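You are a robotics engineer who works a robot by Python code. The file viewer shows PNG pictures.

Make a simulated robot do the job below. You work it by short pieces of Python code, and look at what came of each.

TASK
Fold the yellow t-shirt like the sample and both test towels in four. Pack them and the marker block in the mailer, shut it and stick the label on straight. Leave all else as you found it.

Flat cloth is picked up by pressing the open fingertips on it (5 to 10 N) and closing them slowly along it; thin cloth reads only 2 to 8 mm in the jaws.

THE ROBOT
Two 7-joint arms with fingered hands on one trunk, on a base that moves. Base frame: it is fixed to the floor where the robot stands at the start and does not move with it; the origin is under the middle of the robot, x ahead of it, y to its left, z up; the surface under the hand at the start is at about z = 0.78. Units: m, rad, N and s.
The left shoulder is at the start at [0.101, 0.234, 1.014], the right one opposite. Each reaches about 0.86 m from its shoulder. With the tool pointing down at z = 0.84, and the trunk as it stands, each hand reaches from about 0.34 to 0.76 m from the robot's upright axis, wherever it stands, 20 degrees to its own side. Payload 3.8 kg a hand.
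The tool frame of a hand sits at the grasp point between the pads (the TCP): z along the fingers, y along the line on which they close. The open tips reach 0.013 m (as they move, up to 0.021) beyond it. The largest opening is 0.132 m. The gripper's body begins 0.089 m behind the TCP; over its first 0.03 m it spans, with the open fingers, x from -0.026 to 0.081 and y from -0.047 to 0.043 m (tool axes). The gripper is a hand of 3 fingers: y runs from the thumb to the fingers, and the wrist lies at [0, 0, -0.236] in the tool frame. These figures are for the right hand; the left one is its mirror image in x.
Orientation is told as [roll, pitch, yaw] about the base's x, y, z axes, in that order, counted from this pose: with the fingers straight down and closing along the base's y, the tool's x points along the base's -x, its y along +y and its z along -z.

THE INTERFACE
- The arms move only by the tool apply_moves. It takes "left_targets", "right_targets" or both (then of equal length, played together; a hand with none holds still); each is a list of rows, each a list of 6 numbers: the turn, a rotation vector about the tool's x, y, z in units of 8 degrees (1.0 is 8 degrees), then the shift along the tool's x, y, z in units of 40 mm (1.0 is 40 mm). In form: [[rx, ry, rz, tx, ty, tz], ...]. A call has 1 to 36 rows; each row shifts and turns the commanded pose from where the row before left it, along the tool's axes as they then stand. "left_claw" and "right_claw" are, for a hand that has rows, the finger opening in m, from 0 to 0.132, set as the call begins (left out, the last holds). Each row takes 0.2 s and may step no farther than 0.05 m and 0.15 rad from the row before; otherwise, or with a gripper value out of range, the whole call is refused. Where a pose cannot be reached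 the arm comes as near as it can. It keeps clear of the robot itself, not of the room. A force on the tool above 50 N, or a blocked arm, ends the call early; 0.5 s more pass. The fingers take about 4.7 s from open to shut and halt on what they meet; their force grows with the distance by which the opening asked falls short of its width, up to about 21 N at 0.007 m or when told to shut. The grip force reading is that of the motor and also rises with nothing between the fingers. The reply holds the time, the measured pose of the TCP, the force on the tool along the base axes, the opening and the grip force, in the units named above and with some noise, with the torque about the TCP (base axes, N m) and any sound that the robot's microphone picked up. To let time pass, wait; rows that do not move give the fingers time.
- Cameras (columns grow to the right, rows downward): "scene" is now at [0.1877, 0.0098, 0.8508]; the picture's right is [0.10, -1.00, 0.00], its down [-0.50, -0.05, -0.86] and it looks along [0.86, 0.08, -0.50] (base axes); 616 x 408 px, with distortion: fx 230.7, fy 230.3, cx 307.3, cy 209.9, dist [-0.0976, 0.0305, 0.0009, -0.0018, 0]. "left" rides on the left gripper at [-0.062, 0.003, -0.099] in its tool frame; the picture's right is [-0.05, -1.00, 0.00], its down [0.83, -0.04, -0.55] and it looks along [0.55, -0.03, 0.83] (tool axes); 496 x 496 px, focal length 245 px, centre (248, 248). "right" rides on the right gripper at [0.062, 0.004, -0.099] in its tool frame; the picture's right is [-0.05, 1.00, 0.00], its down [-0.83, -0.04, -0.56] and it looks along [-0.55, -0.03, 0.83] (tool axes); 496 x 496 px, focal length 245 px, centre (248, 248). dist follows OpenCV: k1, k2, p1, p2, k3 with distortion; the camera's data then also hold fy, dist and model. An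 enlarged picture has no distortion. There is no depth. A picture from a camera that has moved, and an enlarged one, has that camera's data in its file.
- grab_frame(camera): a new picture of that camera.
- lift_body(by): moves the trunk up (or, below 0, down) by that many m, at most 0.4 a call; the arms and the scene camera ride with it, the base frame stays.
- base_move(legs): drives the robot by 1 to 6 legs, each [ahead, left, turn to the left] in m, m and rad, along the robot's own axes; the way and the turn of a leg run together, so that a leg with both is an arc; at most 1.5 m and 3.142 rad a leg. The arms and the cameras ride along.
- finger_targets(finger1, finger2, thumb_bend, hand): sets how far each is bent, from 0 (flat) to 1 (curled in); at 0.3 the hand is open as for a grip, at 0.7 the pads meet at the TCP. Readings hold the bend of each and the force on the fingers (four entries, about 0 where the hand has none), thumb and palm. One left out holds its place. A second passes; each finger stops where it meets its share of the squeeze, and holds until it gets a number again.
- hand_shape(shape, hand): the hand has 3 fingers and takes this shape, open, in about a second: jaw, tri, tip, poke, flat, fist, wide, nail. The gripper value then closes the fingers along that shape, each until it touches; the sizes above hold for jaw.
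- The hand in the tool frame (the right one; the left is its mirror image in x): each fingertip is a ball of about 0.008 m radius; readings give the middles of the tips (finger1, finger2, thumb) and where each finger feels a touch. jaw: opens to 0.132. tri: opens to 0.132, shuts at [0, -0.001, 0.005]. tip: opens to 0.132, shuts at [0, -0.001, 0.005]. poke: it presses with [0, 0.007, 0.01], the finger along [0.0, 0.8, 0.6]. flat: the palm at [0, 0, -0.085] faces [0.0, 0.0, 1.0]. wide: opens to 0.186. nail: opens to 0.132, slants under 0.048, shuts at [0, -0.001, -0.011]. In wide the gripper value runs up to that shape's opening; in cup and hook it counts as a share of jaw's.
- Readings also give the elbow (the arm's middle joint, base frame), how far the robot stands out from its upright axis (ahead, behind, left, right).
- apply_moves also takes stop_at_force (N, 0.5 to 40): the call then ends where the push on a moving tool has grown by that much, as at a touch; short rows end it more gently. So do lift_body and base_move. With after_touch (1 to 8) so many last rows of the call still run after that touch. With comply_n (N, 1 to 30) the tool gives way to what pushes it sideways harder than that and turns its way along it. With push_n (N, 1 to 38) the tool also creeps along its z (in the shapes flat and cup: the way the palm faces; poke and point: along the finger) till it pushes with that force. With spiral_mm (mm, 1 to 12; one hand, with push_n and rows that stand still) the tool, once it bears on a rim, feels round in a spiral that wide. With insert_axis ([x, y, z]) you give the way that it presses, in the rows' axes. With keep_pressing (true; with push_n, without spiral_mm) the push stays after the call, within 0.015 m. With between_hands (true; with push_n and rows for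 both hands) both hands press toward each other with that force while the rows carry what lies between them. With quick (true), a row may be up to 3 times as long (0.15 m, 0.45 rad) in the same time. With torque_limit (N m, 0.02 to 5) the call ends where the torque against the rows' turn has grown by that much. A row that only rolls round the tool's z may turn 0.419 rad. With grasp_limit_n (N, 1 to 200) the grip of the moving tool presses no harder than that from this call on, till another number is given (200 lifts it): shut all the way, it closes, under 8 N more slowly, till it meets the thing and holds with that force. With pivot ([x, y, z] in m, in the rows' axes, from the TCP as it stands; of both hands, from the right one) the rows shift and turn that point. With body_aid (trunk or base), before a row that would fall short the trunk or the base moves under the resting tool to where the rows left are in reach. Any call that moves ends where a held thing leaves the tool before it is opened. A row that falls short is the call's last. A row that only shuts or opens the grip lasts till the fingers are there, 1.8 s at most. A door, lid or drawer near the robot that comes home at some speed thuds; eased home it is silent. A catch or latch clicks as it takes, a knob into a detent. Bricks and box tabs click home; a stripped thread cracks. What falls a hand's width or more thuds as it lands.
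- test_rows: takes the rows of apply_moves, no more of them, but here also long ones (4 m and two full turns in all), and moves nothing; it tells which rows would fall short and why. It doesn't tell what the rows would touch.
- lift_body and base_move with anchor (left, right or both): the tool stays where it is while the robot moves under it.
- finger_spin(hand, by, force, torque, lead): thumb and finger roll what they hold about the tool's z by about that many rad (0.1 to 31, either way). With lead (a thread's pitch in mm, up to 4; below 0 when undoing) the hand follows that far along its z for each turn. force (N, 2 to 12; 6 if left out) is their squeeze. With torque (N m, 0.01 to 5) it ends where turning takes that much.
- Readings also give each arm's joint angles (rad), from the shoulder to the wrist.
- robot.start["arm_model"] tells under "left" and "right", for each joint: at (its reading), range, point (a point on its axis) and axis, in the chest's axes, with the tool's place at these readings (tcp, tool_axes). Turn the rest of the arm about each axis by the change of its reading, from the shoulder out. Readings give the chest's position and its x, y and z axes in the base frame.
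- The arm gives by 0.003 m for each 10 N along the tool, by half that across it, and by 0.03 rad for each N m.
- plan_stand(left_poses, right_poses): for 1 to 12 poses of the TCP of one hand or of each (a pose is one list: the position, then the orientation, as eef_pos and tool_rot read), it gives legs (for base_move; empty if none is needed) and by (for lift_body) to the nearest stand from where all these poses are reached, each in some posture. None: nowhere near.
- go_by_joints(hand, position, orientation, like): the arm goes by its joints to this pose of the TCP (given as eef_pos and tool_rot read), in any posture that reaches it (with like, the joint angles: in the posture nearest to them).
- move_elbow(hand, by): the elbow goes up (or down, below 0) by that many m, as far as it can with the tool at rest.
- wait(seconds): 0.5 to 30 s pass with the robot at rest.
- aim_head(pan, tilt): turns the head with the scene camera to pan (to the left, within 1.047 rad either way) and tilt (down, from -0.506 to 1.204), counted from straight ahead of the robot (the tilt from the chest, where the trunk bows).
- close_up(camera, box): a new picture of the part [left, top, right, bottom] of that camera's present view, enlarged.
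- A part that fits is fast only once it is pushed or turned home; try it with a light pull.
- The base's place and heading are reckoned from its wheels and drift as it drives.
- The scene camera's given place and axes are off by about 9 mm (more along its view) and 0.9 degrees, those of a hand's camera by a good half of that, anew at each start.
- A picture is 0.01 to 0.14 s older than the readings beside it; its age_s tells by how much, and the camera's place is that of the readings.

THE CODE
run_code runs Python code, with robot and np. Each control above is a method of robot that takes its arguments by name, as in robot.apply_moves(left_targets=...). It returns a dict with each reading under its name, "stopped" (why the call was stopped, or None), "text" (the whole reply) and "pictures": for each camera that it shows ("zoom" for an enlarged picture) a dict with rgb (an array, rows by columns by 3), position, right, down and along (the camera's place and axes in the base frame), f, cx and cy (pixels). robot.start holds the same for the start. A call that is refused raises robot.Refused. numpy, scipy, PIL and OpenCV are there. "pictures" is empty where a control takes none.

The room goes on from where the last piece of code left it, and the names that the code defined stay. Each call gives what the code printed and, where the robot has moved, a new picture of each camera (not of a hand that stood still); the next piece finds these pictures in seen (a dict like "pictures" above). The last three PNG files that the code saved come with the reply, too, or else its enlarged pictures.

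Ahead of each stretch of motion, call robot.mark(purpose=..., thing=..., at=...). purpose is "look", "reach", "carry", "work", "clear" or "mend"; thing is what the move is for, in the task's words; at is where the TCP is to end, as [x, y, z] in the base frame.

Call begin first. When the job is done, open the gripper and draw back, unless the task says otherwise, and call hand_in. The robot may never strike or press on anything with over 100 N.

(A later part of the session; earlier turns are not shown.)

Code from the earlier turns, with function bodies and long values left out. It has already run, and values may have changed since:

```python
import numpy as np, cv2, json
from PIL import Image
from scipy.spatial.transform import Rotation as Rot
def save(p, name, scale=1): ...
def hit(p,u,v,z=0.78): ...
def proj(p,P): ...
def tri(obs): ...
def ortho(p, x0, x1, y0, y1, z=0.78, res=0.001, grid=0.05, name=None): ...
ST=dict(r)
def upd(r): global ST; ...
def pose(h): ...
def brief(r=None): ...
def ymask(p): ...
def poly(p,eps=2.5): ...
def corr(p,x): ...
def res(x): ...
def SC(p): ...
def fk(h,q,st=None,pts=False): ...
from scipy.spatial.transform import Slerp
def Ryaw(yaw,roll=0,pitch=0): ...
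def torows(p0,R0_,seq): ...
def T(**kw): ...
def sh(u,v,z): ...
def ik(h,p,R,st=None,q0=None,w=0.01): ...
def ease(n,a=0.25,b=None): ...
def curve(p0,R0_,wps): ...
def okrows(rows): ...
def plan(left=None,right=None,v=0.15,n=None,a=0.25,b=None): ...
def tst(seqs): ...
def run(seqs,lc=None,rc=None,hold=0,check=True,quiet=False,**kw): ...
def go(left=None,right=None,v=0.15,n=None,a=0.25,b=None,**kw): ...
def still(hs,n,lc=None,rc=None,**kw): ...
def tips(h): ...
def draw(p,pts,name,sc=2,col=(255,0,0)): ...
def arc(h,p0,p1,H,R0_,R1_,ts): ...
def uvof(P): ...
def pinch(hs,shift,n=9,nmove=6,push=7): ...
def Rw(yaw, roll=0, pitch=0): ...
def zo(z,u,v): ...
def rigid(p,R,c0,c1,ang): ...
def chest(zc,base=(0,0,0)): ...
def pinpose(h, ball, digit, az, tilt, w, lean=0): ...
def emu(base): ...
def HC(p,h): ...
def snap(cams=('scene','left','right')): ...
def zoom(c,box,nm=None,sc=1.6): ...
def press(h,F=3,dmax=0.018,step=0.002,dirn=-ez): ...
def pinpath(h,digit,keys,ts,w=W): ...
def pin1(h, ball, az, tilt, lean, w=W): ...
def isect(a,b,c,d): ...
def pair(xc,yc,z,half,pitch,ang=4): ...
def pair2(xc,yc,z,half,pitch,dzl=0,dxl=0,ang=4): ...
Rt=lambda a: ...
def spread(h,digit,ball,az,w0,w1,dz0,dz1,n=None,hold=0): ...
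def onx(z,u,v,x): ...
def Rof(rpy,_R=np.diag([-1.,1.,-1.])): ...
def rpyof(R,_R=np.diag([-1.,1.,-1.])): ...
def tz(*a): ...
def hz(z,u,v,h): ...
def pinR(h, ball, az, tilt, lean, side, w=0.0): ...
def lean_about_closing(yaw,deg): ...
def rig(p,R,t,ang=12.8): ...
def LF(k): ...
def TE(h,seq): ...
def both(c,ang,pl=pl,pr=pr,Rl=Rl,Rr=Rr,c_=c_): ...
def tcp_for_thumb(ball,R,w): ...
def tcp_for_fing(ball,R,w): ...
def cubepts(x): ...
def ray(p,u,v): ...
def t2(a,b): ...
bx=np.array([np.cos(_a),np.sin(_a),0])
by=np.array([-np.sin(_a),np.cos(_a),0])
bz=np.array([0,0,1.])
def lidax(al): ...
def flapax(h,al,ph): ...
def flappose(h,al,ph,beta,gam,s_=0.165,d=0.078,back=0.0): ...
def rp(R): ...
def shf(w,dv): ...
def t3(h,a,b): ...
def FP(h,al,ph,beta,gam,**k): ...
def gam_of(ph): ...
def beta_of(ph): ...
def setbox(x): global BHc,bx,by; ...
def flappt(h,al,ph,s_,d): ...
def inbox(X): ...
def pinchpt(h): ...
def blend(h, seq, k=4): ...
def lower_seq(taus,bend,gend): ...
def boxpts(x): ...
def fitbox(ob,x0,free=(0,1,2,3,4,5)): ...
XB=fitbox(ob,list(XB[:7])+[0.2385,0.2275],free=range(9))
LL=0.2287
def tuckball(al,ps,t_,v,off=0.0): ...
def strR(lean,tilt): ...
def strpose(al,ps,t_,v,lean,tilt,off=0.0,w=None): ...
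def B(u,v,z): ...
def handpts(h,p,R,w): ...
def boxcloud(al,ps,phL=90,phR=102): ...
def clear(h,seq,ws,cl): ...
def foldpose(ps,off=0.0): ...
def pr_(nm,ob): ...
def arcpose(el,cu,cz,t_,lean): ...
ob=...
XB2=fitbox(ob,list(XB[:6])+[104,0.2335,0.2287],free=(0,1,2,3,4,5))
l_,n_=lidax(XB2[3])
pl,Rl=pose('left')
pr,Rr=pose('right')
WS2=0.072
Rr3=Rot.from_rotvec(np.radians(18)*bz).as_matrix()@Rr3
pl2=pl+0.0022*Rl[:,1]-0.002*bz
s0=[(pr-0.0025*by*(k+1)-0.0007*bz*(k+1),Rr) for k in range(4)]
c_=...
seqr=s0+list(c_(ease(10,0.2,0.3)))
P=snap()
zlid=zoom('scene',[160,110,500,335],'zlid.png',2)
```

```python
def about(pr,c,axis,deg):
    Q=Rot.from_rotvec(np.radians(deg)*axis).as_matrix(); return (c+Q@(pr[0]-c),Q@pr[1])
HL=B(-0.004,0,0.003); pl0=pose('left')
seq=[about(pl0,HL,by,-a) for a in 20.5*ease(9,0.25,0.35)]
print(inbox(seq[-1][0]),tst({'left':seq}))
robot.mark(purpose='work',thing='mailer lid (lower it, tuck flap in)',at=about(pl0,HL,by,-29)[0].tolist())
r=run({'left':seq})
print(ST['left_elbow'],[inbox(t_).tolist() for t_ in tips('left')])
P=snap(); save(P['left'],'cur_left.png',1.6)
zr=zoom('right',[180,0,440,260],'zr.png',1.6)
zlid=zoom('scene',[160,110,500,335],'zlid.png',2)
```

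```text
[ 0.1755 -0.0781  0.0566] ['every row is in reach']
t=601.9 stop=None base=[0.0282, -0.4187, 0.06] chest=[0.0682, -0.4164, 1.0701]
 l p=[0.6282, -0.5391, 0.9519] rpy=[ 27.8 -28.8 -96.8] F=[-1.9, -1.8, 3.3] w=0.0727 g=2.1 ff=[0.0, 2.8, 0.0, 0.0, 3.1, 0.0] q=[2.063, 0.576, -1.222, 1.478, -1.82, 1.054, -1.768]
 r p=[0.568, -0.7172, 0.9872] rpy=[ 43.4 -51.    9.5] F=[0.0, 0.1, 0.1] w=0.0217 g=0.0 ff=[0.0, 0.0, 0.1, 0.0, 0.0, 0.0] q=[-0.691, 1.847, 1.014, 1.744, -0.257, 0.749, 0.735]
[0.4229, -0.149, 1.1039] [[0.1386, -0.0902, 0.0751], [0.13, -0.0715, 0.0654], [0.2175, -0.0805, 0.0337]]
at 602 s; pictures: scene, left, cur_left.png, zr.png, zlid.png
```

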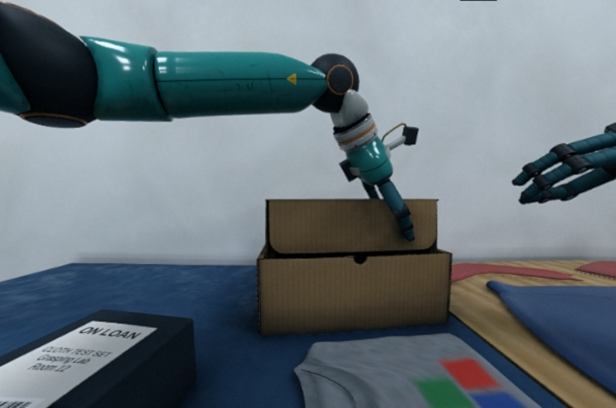

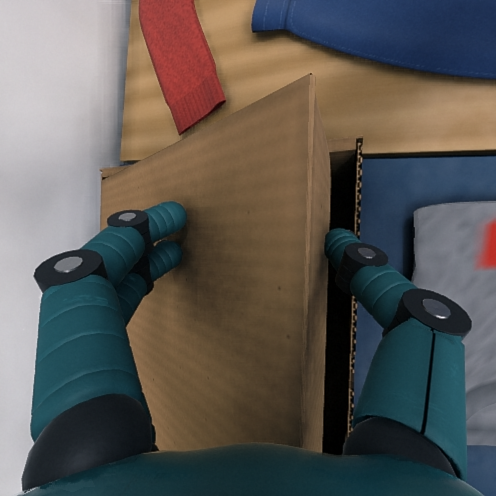

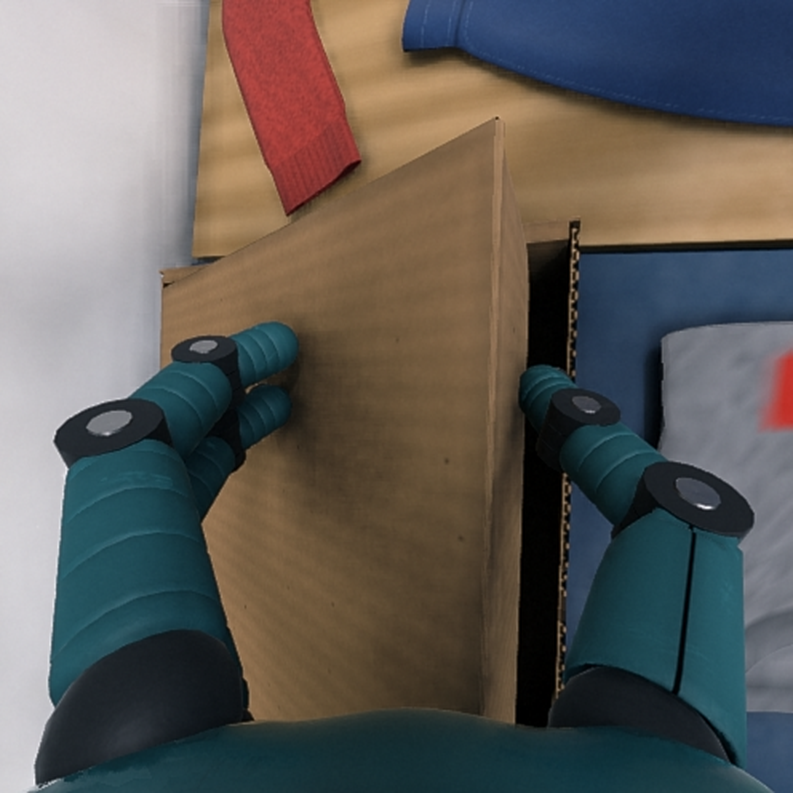

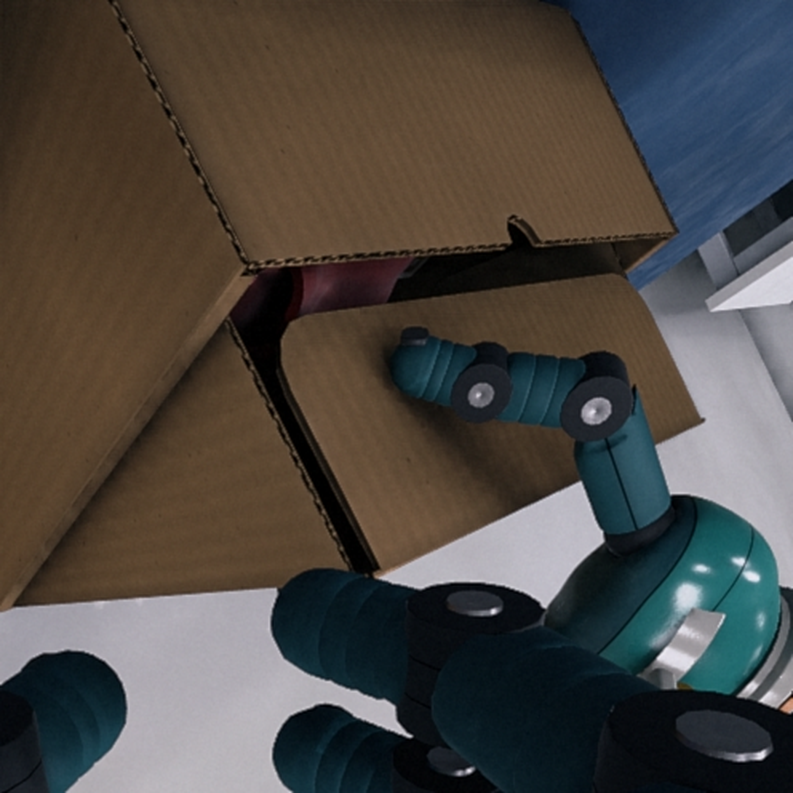

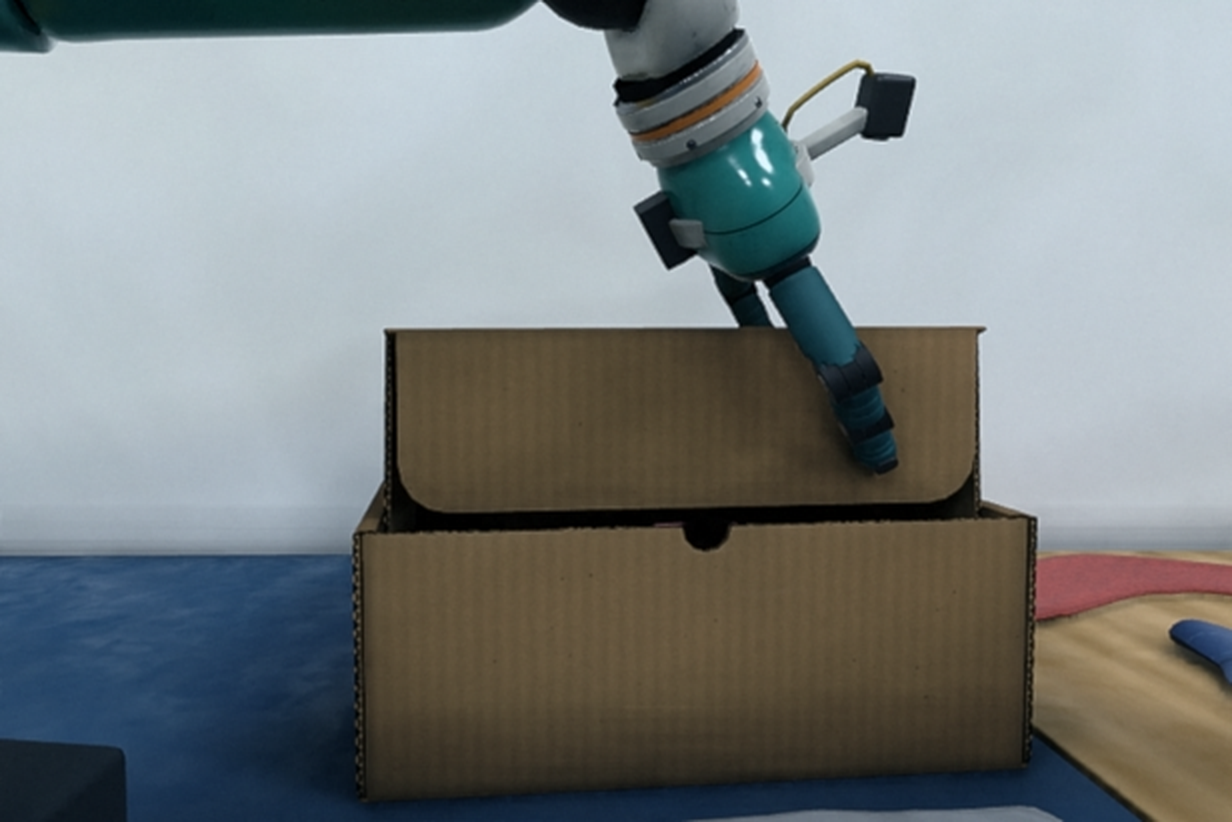

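```python
pl0=pose('left'); f2=tips('left')[1].copy(); q=f2-HL
al0=21.0
def closepose(al):
    lean=float(np.interp(al,[-1,0,5,10,16.5,21],[-24,-22.5,-14.5,-6.6,2.5,0.0]))
    fb=about((f2,np.eye(3)),HL,by,-(al0-al))[0]
    Q=Rot.from_rotvec(np.radians(-lean)*by).as_matrix()
    return fb+Q@(pl0[0]-f2),Q@pl0[1]
th=pl0[1].T@(tips('left')[2]-pl0[0])
als=al0-(al0-1.5)*ease(12,0.15,0.3)
seq=[closepose(a) for a in als]
for a,w in zip(als,seq): print(round(a,1),inbox(w[0]+w[1]@th))
print(tst({'left':seq}))
robot.mark(purpose='work',thing='mailer lid (press shut)',at=seq[-1][0].tolist())
r=run({'left':seq},stop_at_force=14)
print(ST['left_elbow'],[inbox(t_).tolist() for t_ in tips('left')])
P=snap(); save(P['left'],'cur_left.png',1.6)
zr=zoom('right',[130,0,440,310],'zr.png',1.6)
zlid=zoom('scene',[160,110,500,335],'zlid.png',2)
```

```text
20.2 [ 0.2181 -0.0805  0.0311]
18.4 [ 0.2193 -0.0805  0.0253]
16.4 [ 0.2206 -0.0805  0.0192]
14.5 [ 0.2238 -0.0805  0.0186]
12.6 [ 0.2267 -0.0805  0.018 ]
10.6 [ 0.2292 -0.0805  0.0174]
8.7 [ 0.2315 -0.0805  0.0172]
6.7 [ 0.2333 -0.0805  0.0172]
4.8 [ 0.2348 -0.0805  0.0172]
3.1 [ 0.2357 -0.0805  0.0173]
1.9 [ 0.2361 -0.0805  0.0173]
1.5 [ 0.2362 -0.0805  0.0174]
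['every row is in reach']
t=604.9 stop=stopped in row 12 (left hand): the held thing left the tool; the commanded pose is now the measured one base=[0.0282, -0.4187, 0.06] chest=[0.0684, -0.4162, 1.0701]
 l p=[0.6161, -0.5399, 0.9183] rpy=[  5.  -31.7 -84.9] F=[-1.0, 0.0, 2.1] w=0.0717 g=0.0 ff=[0.0, 2.0, 0.1, 0.0, 0.1, 0.1] q=[2.0, 0.492, -1.143, 1.229, -1.508, 1.166, -1.944]
 r p=[0.5682, -0.717, 0.9872] rpy=[ 43.4 -51.    9.5] F=[-0.1, 0.0, 0.2] w=0.0217 g=0.1 ff=[0.1, 0.0, 0.1, 0.0, 0.0, 0.0] q=[-0.691, 1.847, 1.014, 1.744, -0.257, 0.749, 0.735]
[0.4249, -0.169, 1.0779] [[0.1448, -0.0902, 0.0284], [0.1432, -0.0695, 0.0154], [0.2326, -0.0792, 0.0155]]
at 605 s; pictures: scene, left, cur_left.png, zr.png, zlid.png
```

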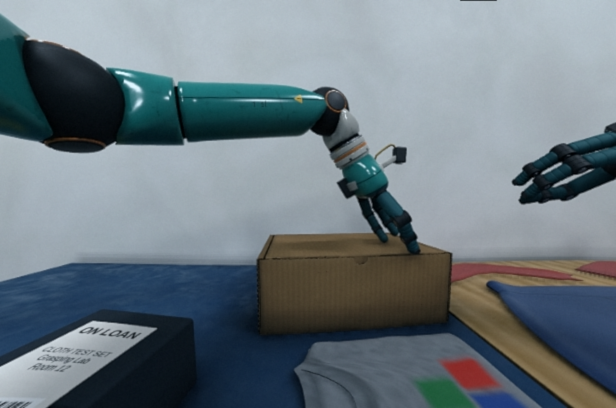

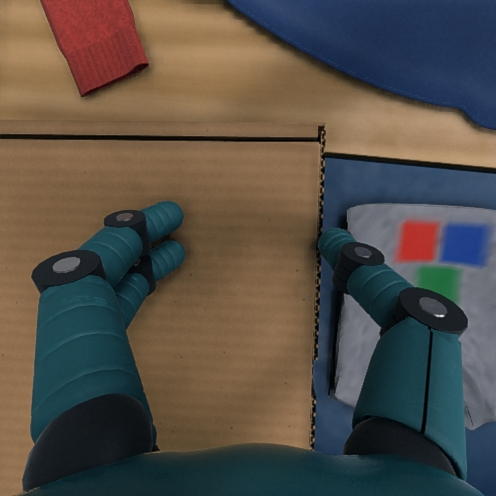

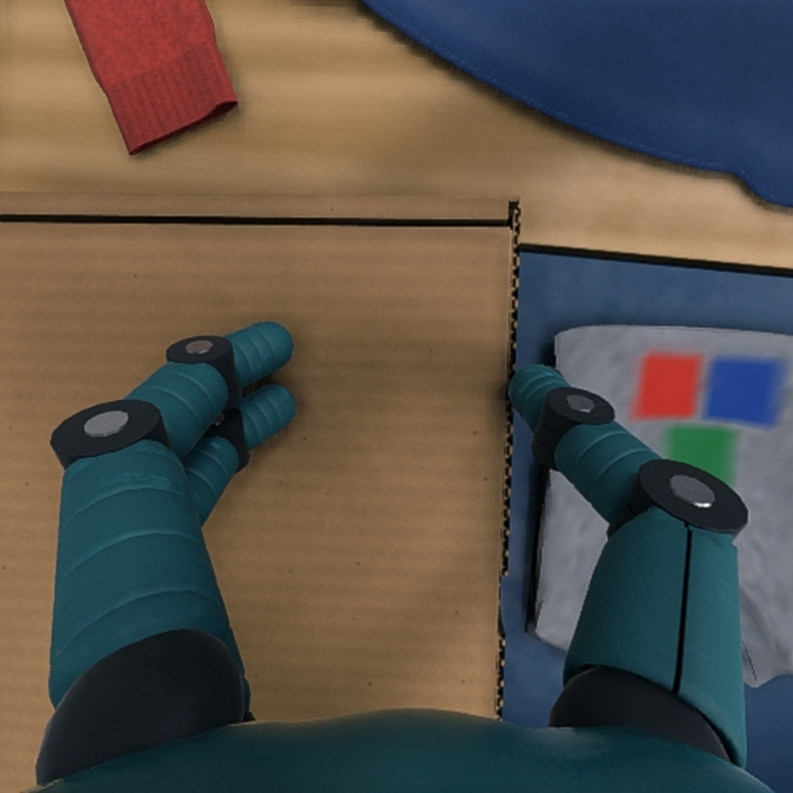

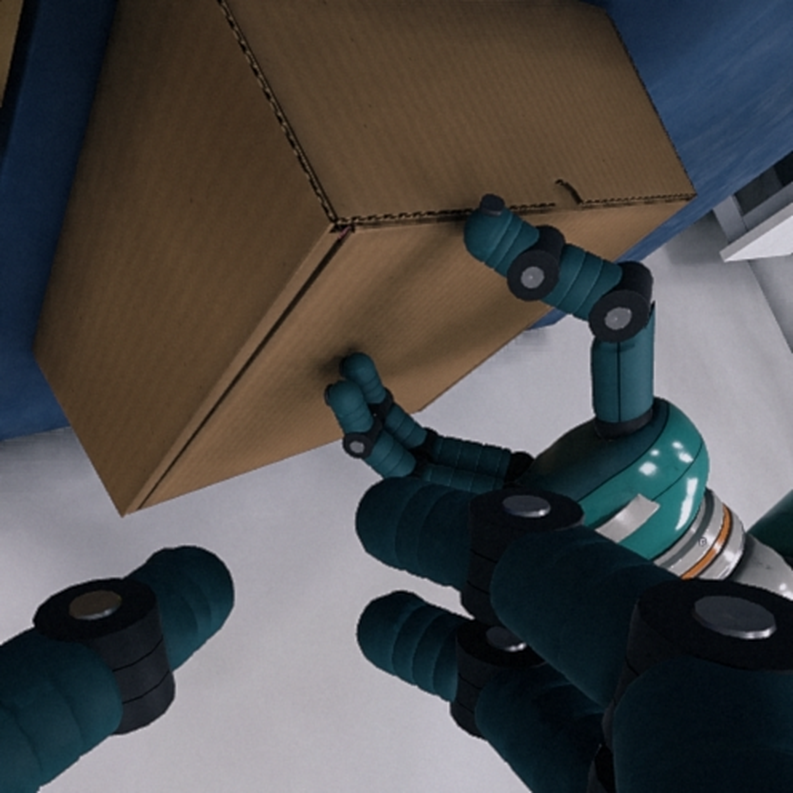

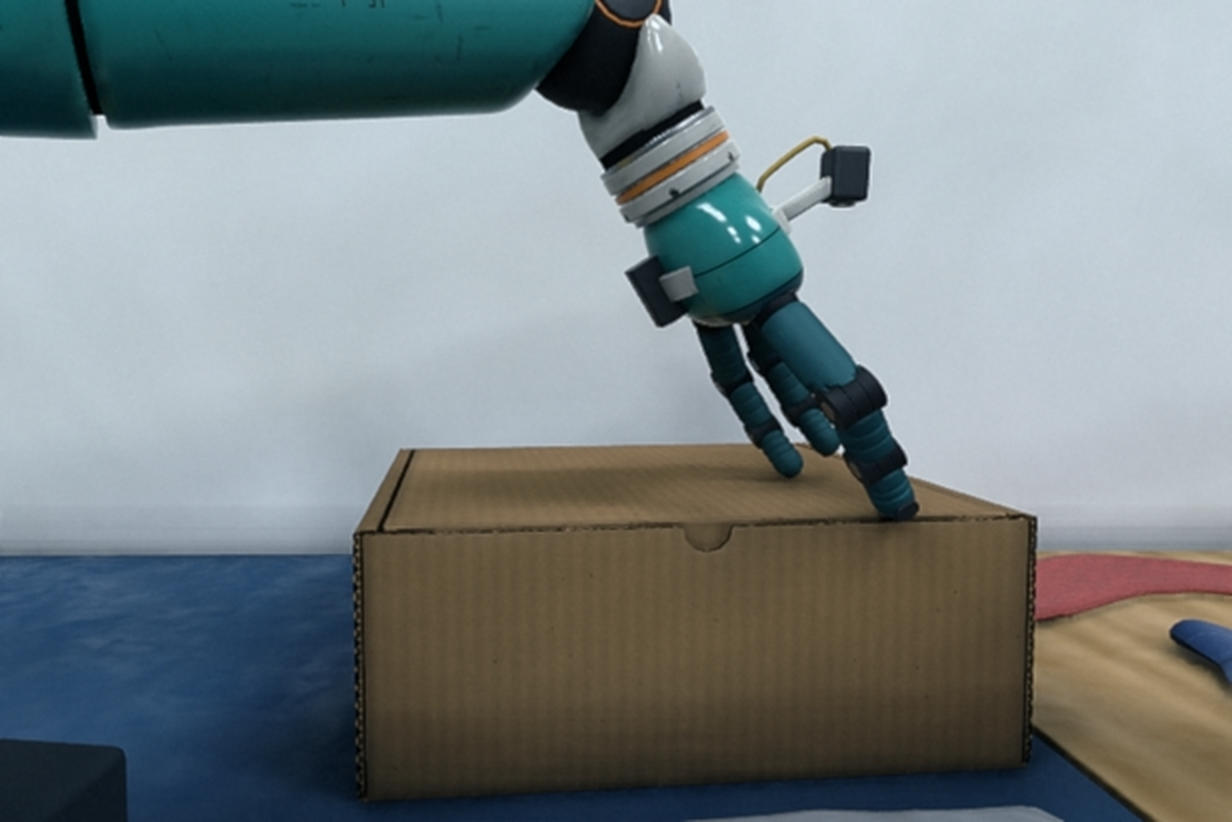

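```python
z1=zoom('scene',[250,225,350,291],'z1.png',1.6)
z2=zoom('right',[210,30,330,150],'z2.png',1.6)
print(ST['text'])
```

```text
clock: 4.3
left_eef_pos: [0.5081, 0.1802, 1.0701]
left_tool_rot: [-0.004, -0.005, -0.004]
left_force: [-0.1, -0.1, 0.2]
left_ft_torque: [0.03, -0.01, 0.0]
left_width: 0.1319
left_gripper_force: 0.1
left_shape: jaw
left_bend: [0.3, 0.3, 0.3]
left_finger forces: [0.0, 0.0, 0.0, 0.0, 0.0, 0.0]
left_fingertips: [[-0.012, 0.0744, 0.0052], [0.0119, 0.0737, 0.005], [-0.0001, -0.0744, 0.0043]]
left_joint angles: [1.641, 0.953, -1.075, 1.503, -1.468, 1.782, -0.653]
left_elbow: [0.3081, 0.3939, 1.2392]
right_eef_pos: [0.5224, -0.2218, 1.0644]
right_tool_rot: [-0.004, 0.002, -0.009]
right_force: [0.0, 0.0, -0.2]
right_ft_torque: [0.0, -0.01, 0.0]
right_width: 0.1319
right_gripper_force: 0.0
right_shape: jaw
right_bend: [0.3, 0.3, 0.3]
right_finger forces: [0.0, 0.1, 0.1, 0.0, 0.0, 0.0]
right_fingertips: [[0.0115, 0.0739, 0.0048], [-0.0115, 0.0748, 0.0049], [-0.0002, -0.0754, 0.0033]]
right_joint angles: [1.511, 0.946, -0.888, 1.436, 1.545, -1.895, -0.757]
right_elbow: [0.3059, -0.405, 1.2082]
trunk travel left (down, up): [-0.477, 0.005]
robot x, y, heading: [0.0026, -0.0024, 0.001]
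stands out: [0.6, 0.28, 0.47, 0.48]
chest position: [-0.0136, -0.0, 1.1802]
chest axes: [[0.9897, 0.0, -0.143], [0.0, 1.0, 0.0], [0.143, 0.0, 0.9897]]
head pan, tilt: [-0.75, 0.548]
at 605 s; pictures: z1.png, z2.png
```

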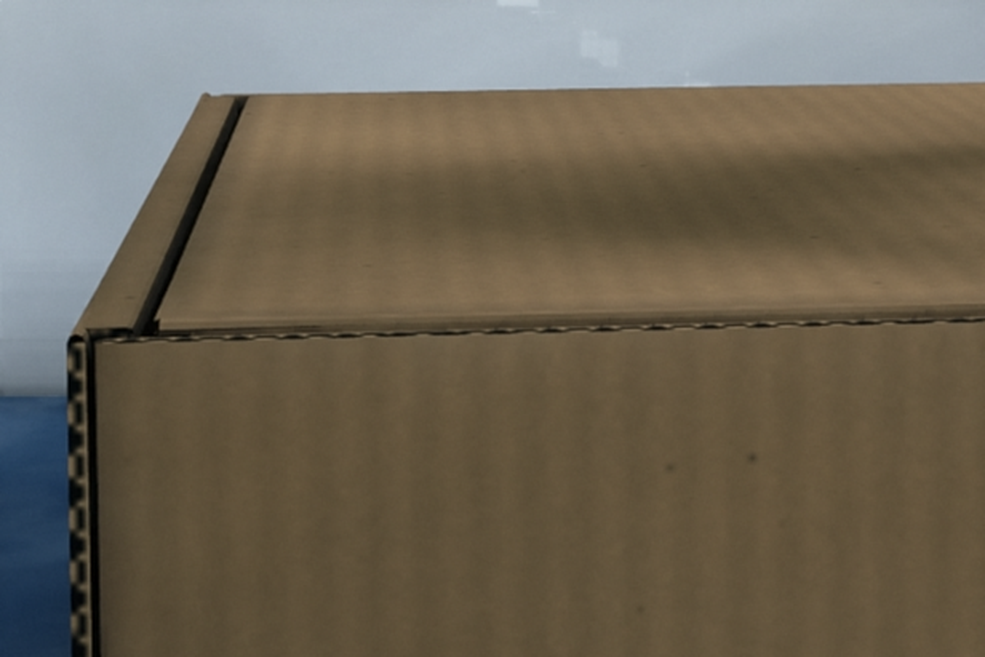

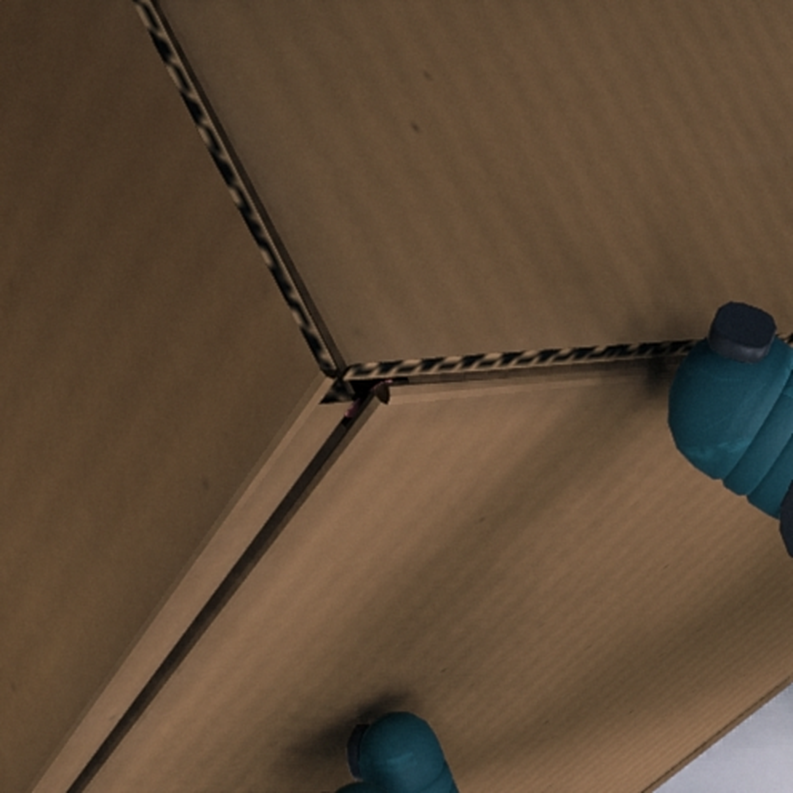

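```python
r=press('left',F=5,dmax=0.003,step=0.001)
print([inbox(t_).tolist() for t_ in tips('left')])
z1=zoom('scene',[250,225,350,291],'z1.png',1.6)
p,R=pose('left')
robot.mark(purpose='clear',thing='mailer lid',at=(p+[-0.01,0.04,0.06]).tolist())
r=go(left=[(p+[0,0.005,0.02],R),(p+[-0.01,0.04,0.06],R)],n=5)
z2=zoom('scene',[250,225,350,291],'z2.png',1.6)
zlid=zoom('scene',[160,110,500,335],'zlid.png',2)
```

```text
t=605.7 stop=None base=[0.0282, -0.4187, 0.06] chest=[0.0684, -0.4163, 1.0701]
 l p=[0.6159, -0.5397, 0.9168] rpy=[  5.1 -31.8 -85. ] F=[-1.2, 0.2, 3.5] w=0.0722 g=0.0 ff=[0.0, 2.9, 0.0, 0.1, 0.1, 0.1] q=[1.997, 0.494, -1.145, 1.234, -1.511, 1.162, -1.943]
 r p=[0.5682, -0.7171, 0.9871] rpy=[ 43.4 -51.    9.5] F=[-0.1, 0.0, 0.2] w=0.0217 g=0.1 ff=[0.1, 0.0, 0.1, 0.0, 0.0, 0.1] q=[-0.691, 1.847, 1.014, 1.742, -0.257, 0.749, 0.735]
[[0.1439, -0.0907, 0.0266], [0.1434, -0.0693, 0.0139], [0.2328, -0.079, 0.0139]]
t=607.1 stop=None base=[0.0282, -0.4187, 0.06] chest=[0.0685, -0.4162, 1.0701]
 l p=[0.6058, -0.4999, 0.9755] rpy=[  4.9 -31.8 -84.9] F=[-0.6, -0.3, 0.4] w=0.0727 g=0.0 ff=[0.1, 0.0, 0.1, 0.0, 0.1, 0.1] q=[2.044, 0.625, -1.084, 1.342, -1.443, 1.258, -1.92]
 r p=[0.5684, -0.717, 0.9871] rpy=[ 43.4 -51.    9.5] F=[0.1, 0.1, 0.2] w=0.0217 g=0.1 ff=[0.0, 0.1, 0.1, 0.0, 0.1, 0.0] q=[-0.691, 1.847, 1.014, 1.742, -0.257, 0.75, 0.735]
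at 607 s; pictures: scene, left, z1.png, z2.png, zlid.png
```

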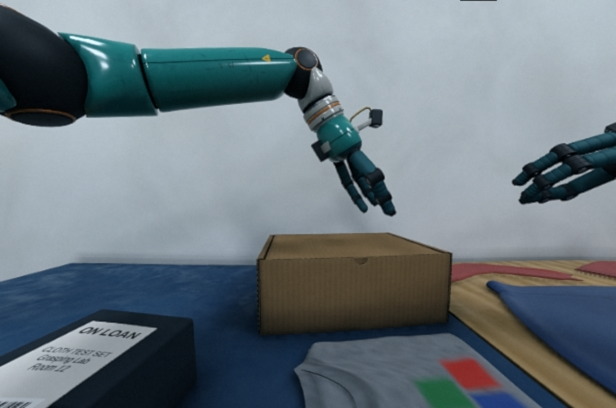

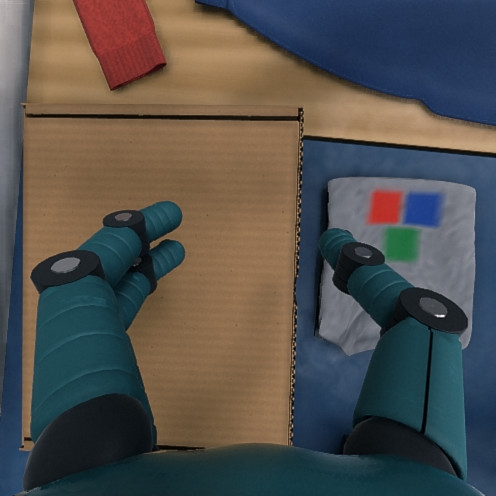

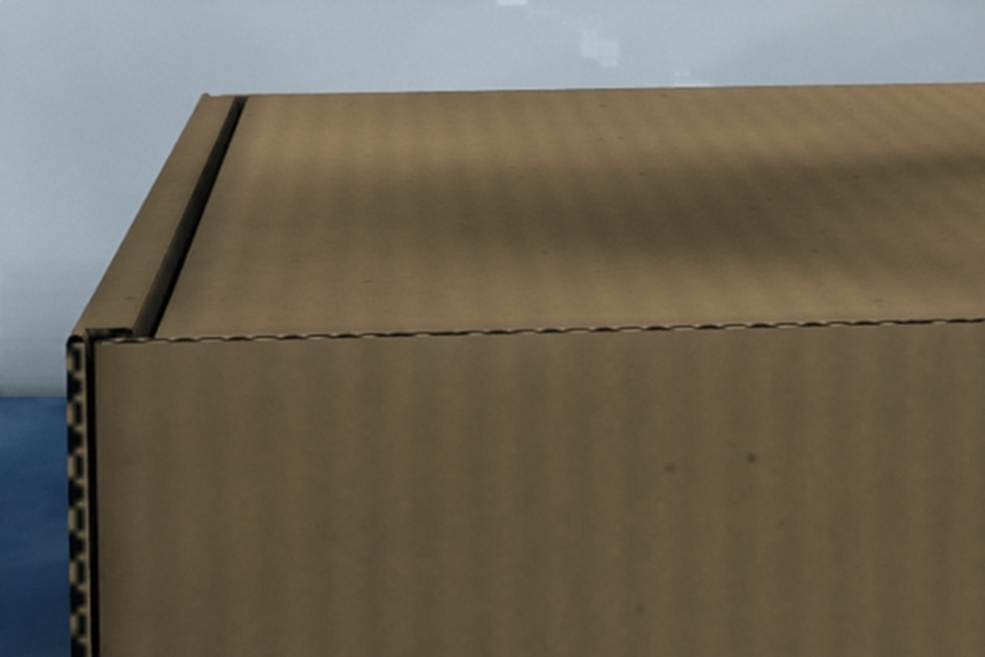

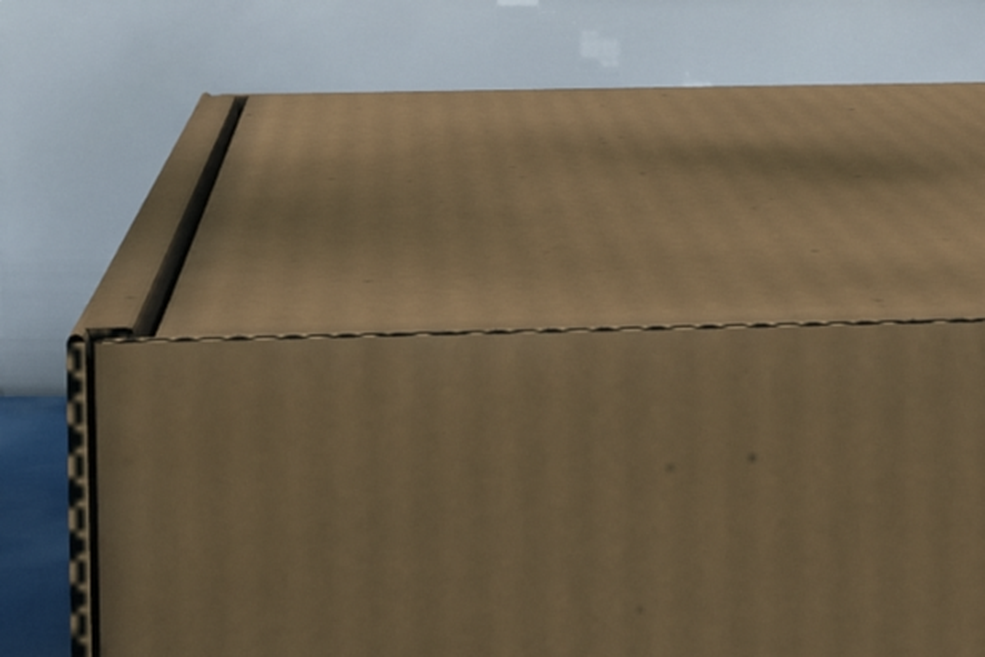

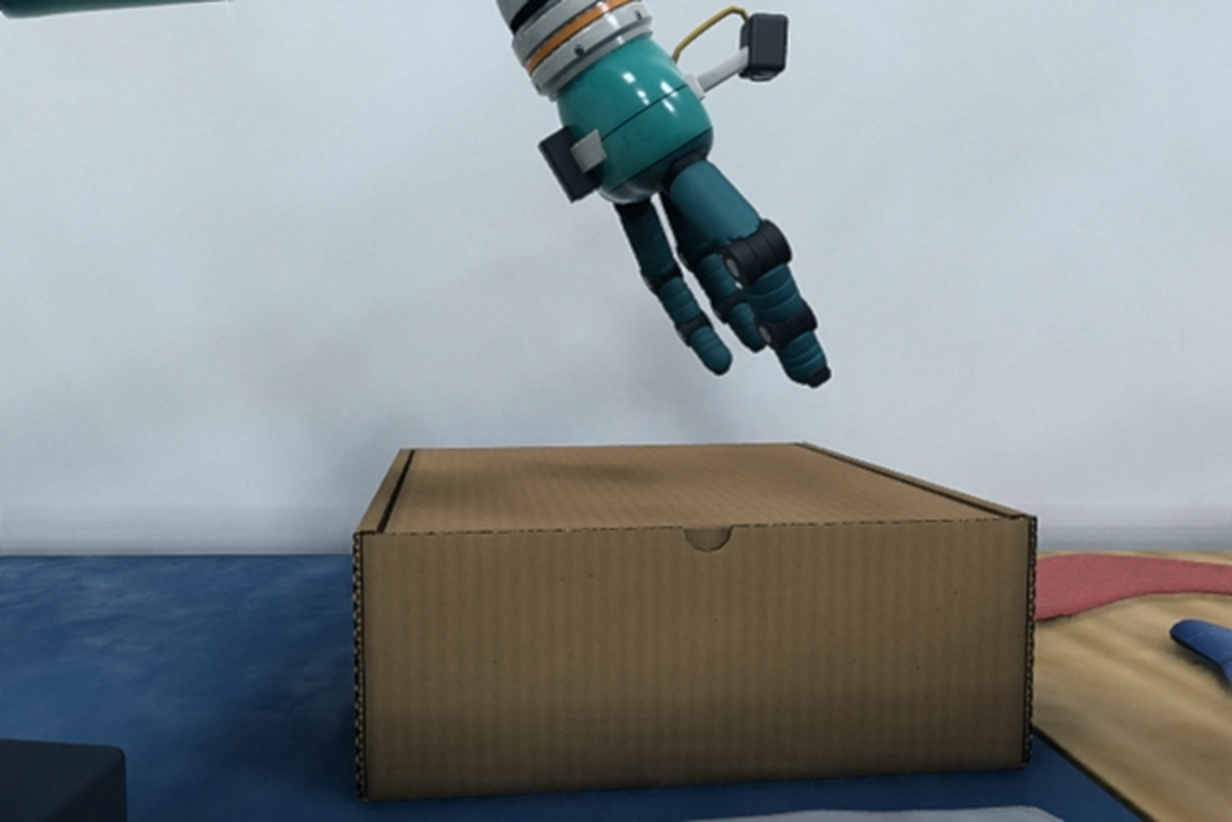

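```python
Ptop=snap(['left'])['left']
ortho(Ptop,0.50,0.86,-0.66,-0.26,0.894,res=0.0005,grid=0.02,name='o_lid.png')
LC={k:hit(Ptop,u,v,0.894) for k,(u,v) in dict(BR=(23.5,104),FR=(303,108),BL=(22,451)).items()}
print(LC)
robot.mark(purpose='look',thing='label',at=pose('left')[0].tolist())
r=upd(robot.aim_head(pan=0.85,tilt=0.5))
Ps=snap(['scene'])['scene']; save(Ps,'cur_scene.png',2); print(Ps['position'],Ps['along'])
```

```text
{'BR': array([ 0.8159, -0.5799,  0.894 ]), 'FR': array([ 0.5873, -0.6124,  0.894 ]), 'BL': array([ 0.7724, -0.286 ,  0.894 ])}
[ 0.2012 -0.3389  0.927 ] [ 0.5842  0.6618 -0.4699]
at 609 s; pictures: scene, o_lid.png, cur_scene.png
```

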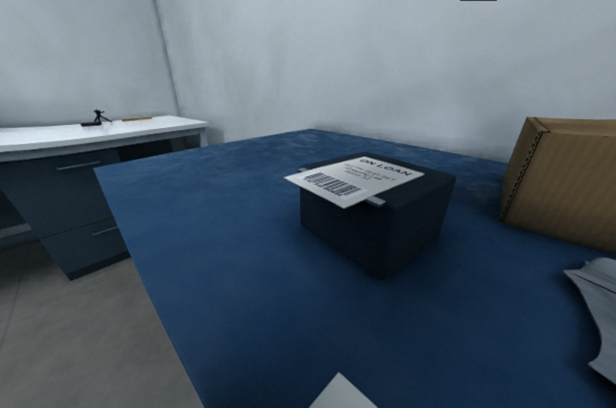

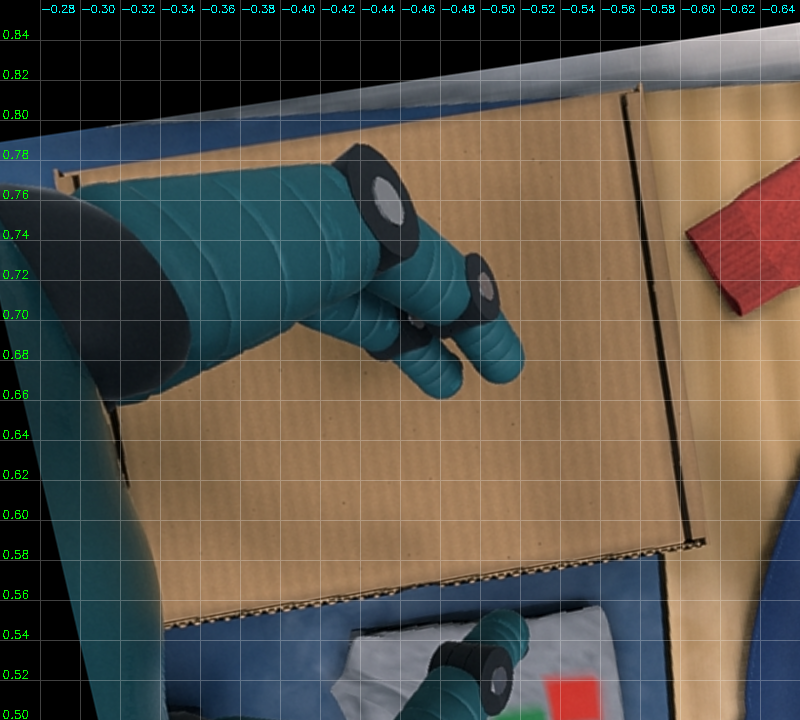

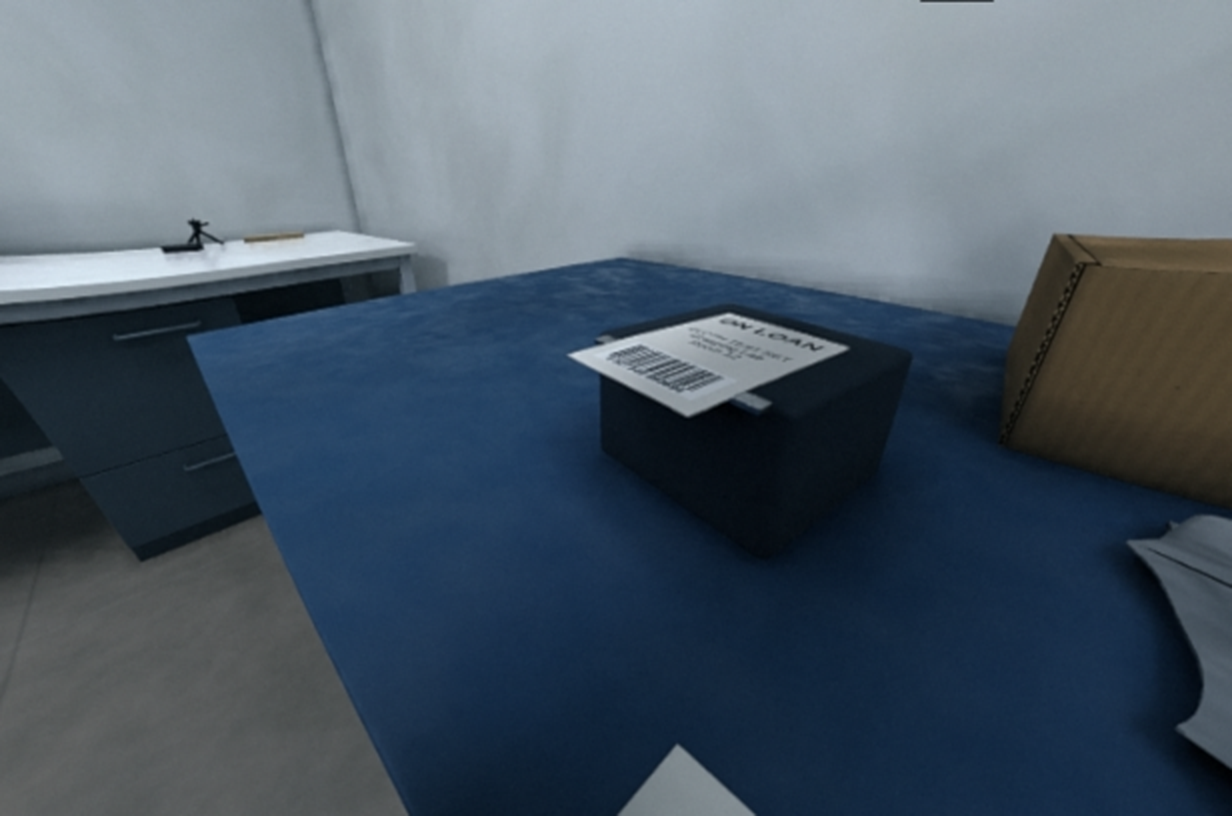

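```python
zd=zoom('scene',[275,140,475,272],'zd.png',2)
print(ST['chest position'],ST['trunk travel left (down, up)'],ST['stands out'])
# earlier view of the label from the left hand while it held the block
```

```text
[0.0685, -0.4163, 1.0701] [-0.371, 0.111] [0.64, 0.28, 0.33, 0.62]
at 609 s; pictures: zd.png
```

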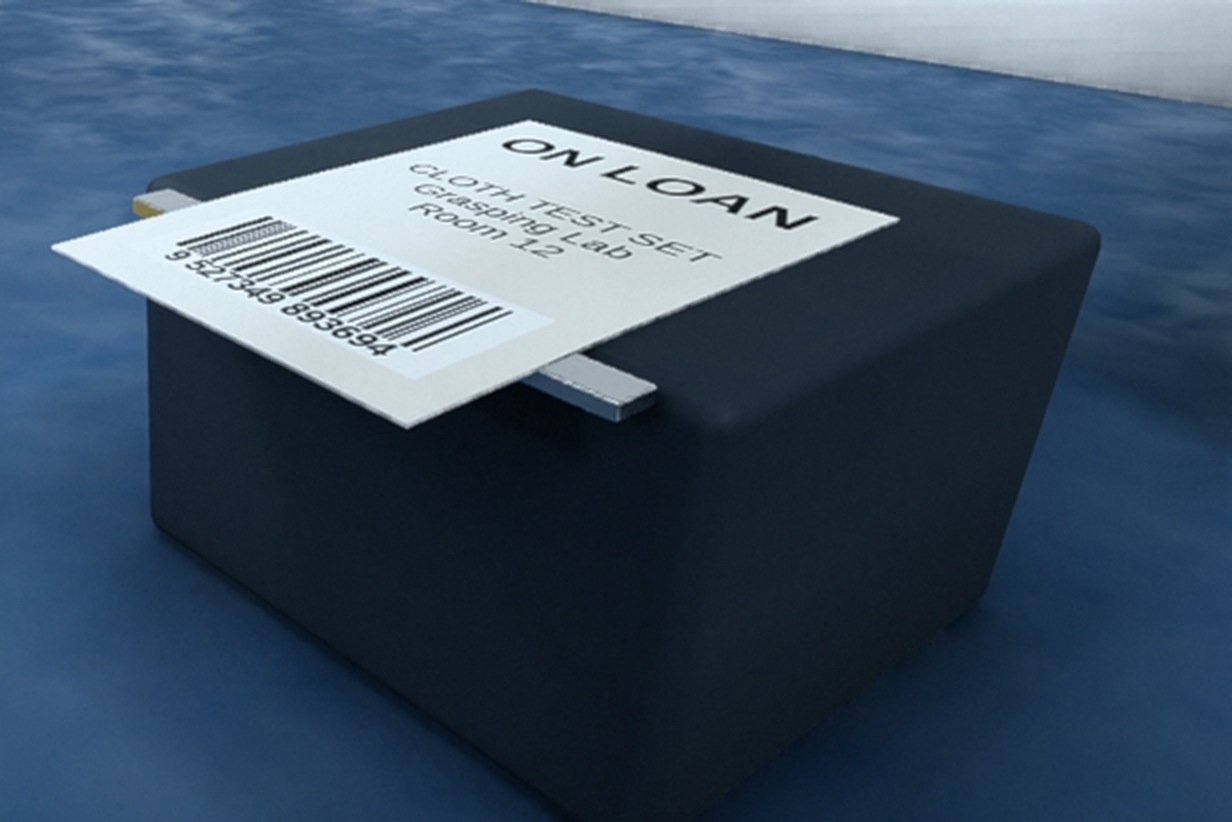

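```python
im_=np.asarray(P['scene']['rgb']).astype(np.uint8)
Image.fromarray(im_[295:408,0:200]).resize((1200,678),Image.LANCZOS).save('crop.png')
cz=[(51,246),(408,429),(901,217),(531,120)]
for h in (0.85,0.856,0.862):
    Q=np.array([hz(zd,u,v,h) for u,v in cz]); print(h,Q[:,:2].round(4).tolist(),[round(np.linalg.norm(Q[i]-Q[(i+1)%4]),4) for i in range(4)])
b=hz(zd,153,527,0.781); print('bottom NL',b); b2=hz(zd,985,603,0.781); print('bottom FR',b2)
for nm,bb,(u,v) in (('NL',b,(147,185)),('FR',b2,(1100,228))):
    o_,d_=ray(zd,u/2,v/2); t_=np.linalg.norm((bb-o_)[:2])/np.linalg.norm(d_[:2]); print(nm,o_+t_*d_)
```

```text
0.85 [[0.3239, -0.165], [0.3181, -0.2468], [0.4437, -0.2518], [0.4488, -0.1701]] [np.float64(0.082), np.float64(0.1257), np.float64(0.0818), np.float64(0.125)]
0.856 [[0.3144, -0.1786], [0.309, -0.254], [0.4248, -0.2585], [0.4295, -0.1832]] [np.float64(0.0756), np.float64(0.1159), np.float64(0.0755), np.float64(0.1152)]
0.862 [[0.3048, -0.1921], [0.2999, -0.2611], [0.4059, -0.2653], [0.4102, -0.1964]] [np.float64(0.0692), np.float64(0.1061), np.float64(0.0691), np.float64(0.1055)]
bottom NL [ 0.3508 -0.1578  0.781 ]
bottom FR [ 0.4498 -0.2814  0.781 ]
NL [ 0.3507 -0.1578  0.8531]
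FR [ 0.4495 -0.2801  0.854 ]
at 609 s; pictures: crop.png
```

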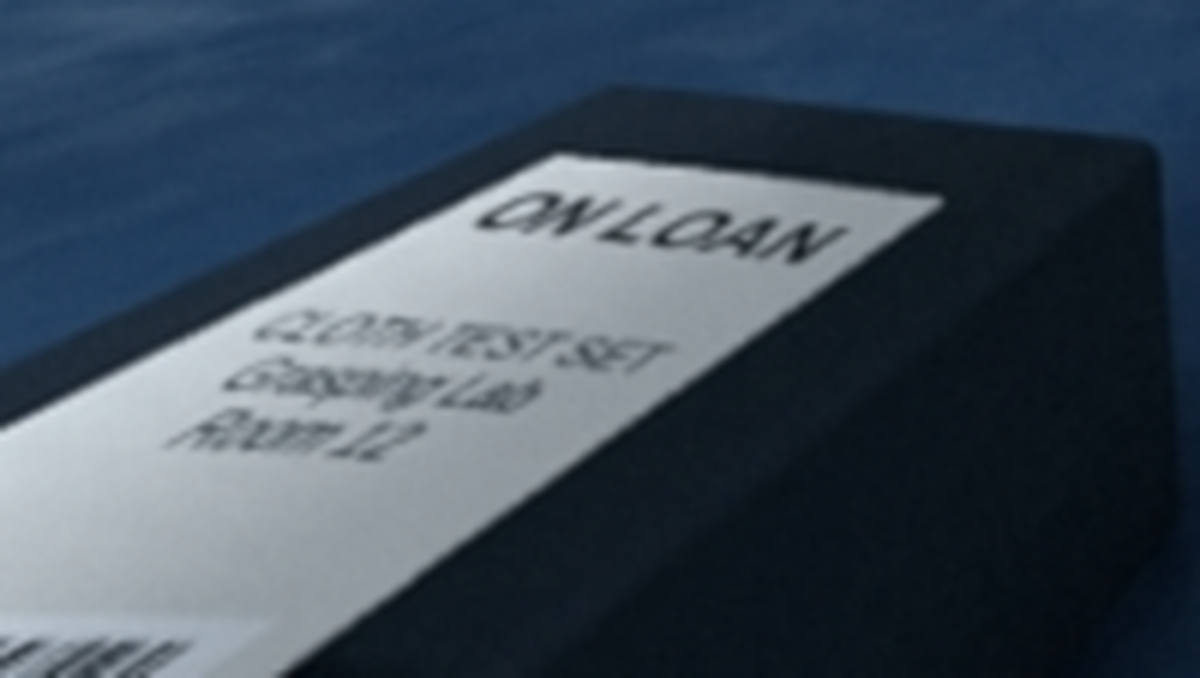

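```python
print(tri([(zd,531/2,120/2),(P['scene'],553/6-0.5,295+152/6-0.5)]))
print(tri([(zd,901/2,217/2),(P['scene'],947/6-0.5,295+200/6-0.5)]))
h=0.8545
Q=np.array([hz(zd,u,v,h) for u,v in cz]); print(Q.round(4),[round(np.linalg.norm(Q[i]-Q[(i+1)%4]),4) for i in range(4)])
e=Q[3]-Q[0]+Q[2]-Q[1]; print('yaw long',np.degrees(np.arctan2(e[1],e[0]))); e=Q[0]-Q[1]+Q[3]-Q[2]; print('yaw short',np.degrees(np.arctan2(e[1],e[0]))-90)
print('plate',[hz(zd,u,v,h-0.001).round(4).tolist() for u,v in [(617,404),(655,385),(133,200),(172,190)]])
```

```text
(array([ 0.4214, -0.1884,  0.8591]), [1.8053277686403066, 0.6860888064885616])
(array([ 0.4197, -0.2605,  0.8573]), [0.9563676543536022, 0.33466485170527965])
[[ 0.3168 -0.1752  0.8545]
 [ 0.3113 -0.2522  0.8545]
 [ 0.4295 -0.2568  0.8545]
 [ 0.4343 -0.1799  0.8545]] [np.float64(0.0772), np.float64(0.1183), np.float64(0.0771), np.float64(0.1177)]
yaw long -2.2952557153995046
yaw short -3.848279660677335
plate [[0.3368, -0.2635, 0.8535], [0.3449, -0.2637, 0.8535], [0.3426, -0.1637, 0.8535], [0.3513, -0.1639, 0.8535]]
at 609 s; pictures: none, as the robot has not moved
```

```python
def labR(az,pitch,up=1):
    a=np.radians(az);p_=np.radians(pitch)
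    z_=np.array([np.cos(a)*np.cos(p_),np.sin(a)*np.cos(p_),-np.sin(p_)]); y_=up*np.array([np.cos(a)*np.sin(p_),np.sin(a)*np.sin(p_),np.cos(p_)])
    return np.stack([np.cross(y_,z_),y_,z_],1)
gp=np.array([0.322,-0.216,0.858]); lp=np.array([0.635,-0.456,0.92])
def pl6(p,R): return list(map(float,p))+list(map(float,rpyof(R)))
for h,azs in (('left',(-3,-20,-33,-48)),('right',(-3,27,42))):
    for az in azs:
        for up in (1,-1):
            R1=labR(az,18,up); R2=labR(az+11,32,up)
            poses=[pl6(gp-0.05*R1[:,2],R1),pl6(gp,R1),pl6(lp,R2)]
            try:
                r=robot.plan_stand(**{h+'_poses':poses})
                print(h,az,up,r.get('legs'),r.get('by'),r['text'][:140].replace('\n',' | '))
            except Exception as e_: print(h,az,up,e_)
```

```text
left -3 1 [[-0.15, -0.225, 0.0]] 0.0 legs: [[-0.15, -0.225, 0.0]] | by: 0.0
left -3 -1 [[-0.15, -0.225, 0.0]] 0.0 legs: [[-0.15, -0.225, 0.0]] | by: 0.0
left -20 1 [[-0.15, -0.15, 0.0]] 0.0 legs: [[-0.15, -0.15, 0.0]] | by: 0.0
left -20 -1 [[-0.15, -0.15, 0.0]] 0.0 legs: [[-0.15, -0.15, 0.0]] | by: 0.0
left -33 1 [] 0.1 legs: [] | by: 0.1
left -33 -1 [] 0.1 legs: [] | by: 0.1
left -48 1 [] 0.1 legs: [] | by: 0.1
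left -48 -1 [] 0.1 legs: [] | by: 0.1
right -3 1 [[-0.15, 0.075, 0.0]] 0.0 legs: [[-0.15, 0.075, 0.0]] | by: 0.0
right -3 -1 [[-0.075, 0.075, 0.0]] 0.1 legs: [[-0.075, 0.075, 0.0]] | by: 0.1
right 27 1 [[-0.075, 0.0, 0.0], [0.0, 0.0, 0.262]] 0.1 legs: [[-0.075, 0.0, 0.0], [0.0, 0.0, 0.262]] | by: 0.1
right 27 -1 [[-0.15, 0.0, 0.0], [0.0, 0.0, 0.262]] 0.0 legs: [[-0.15, 0.0, 0.0], [0.0, 0.0, 0.262]] | by: 0.0
right 42 1 [] -0.3 legs: [] | by: -0.3
right 42 -1 [[-0.075, 0.0, 0.0], [0.0, 0.0, 0.262]] 0.1 legs: [[-0.075, 0.0, 0.0], [0.0, 0.0, 0.262]] | by: 0.1
at 609 s; pictures: scene
```

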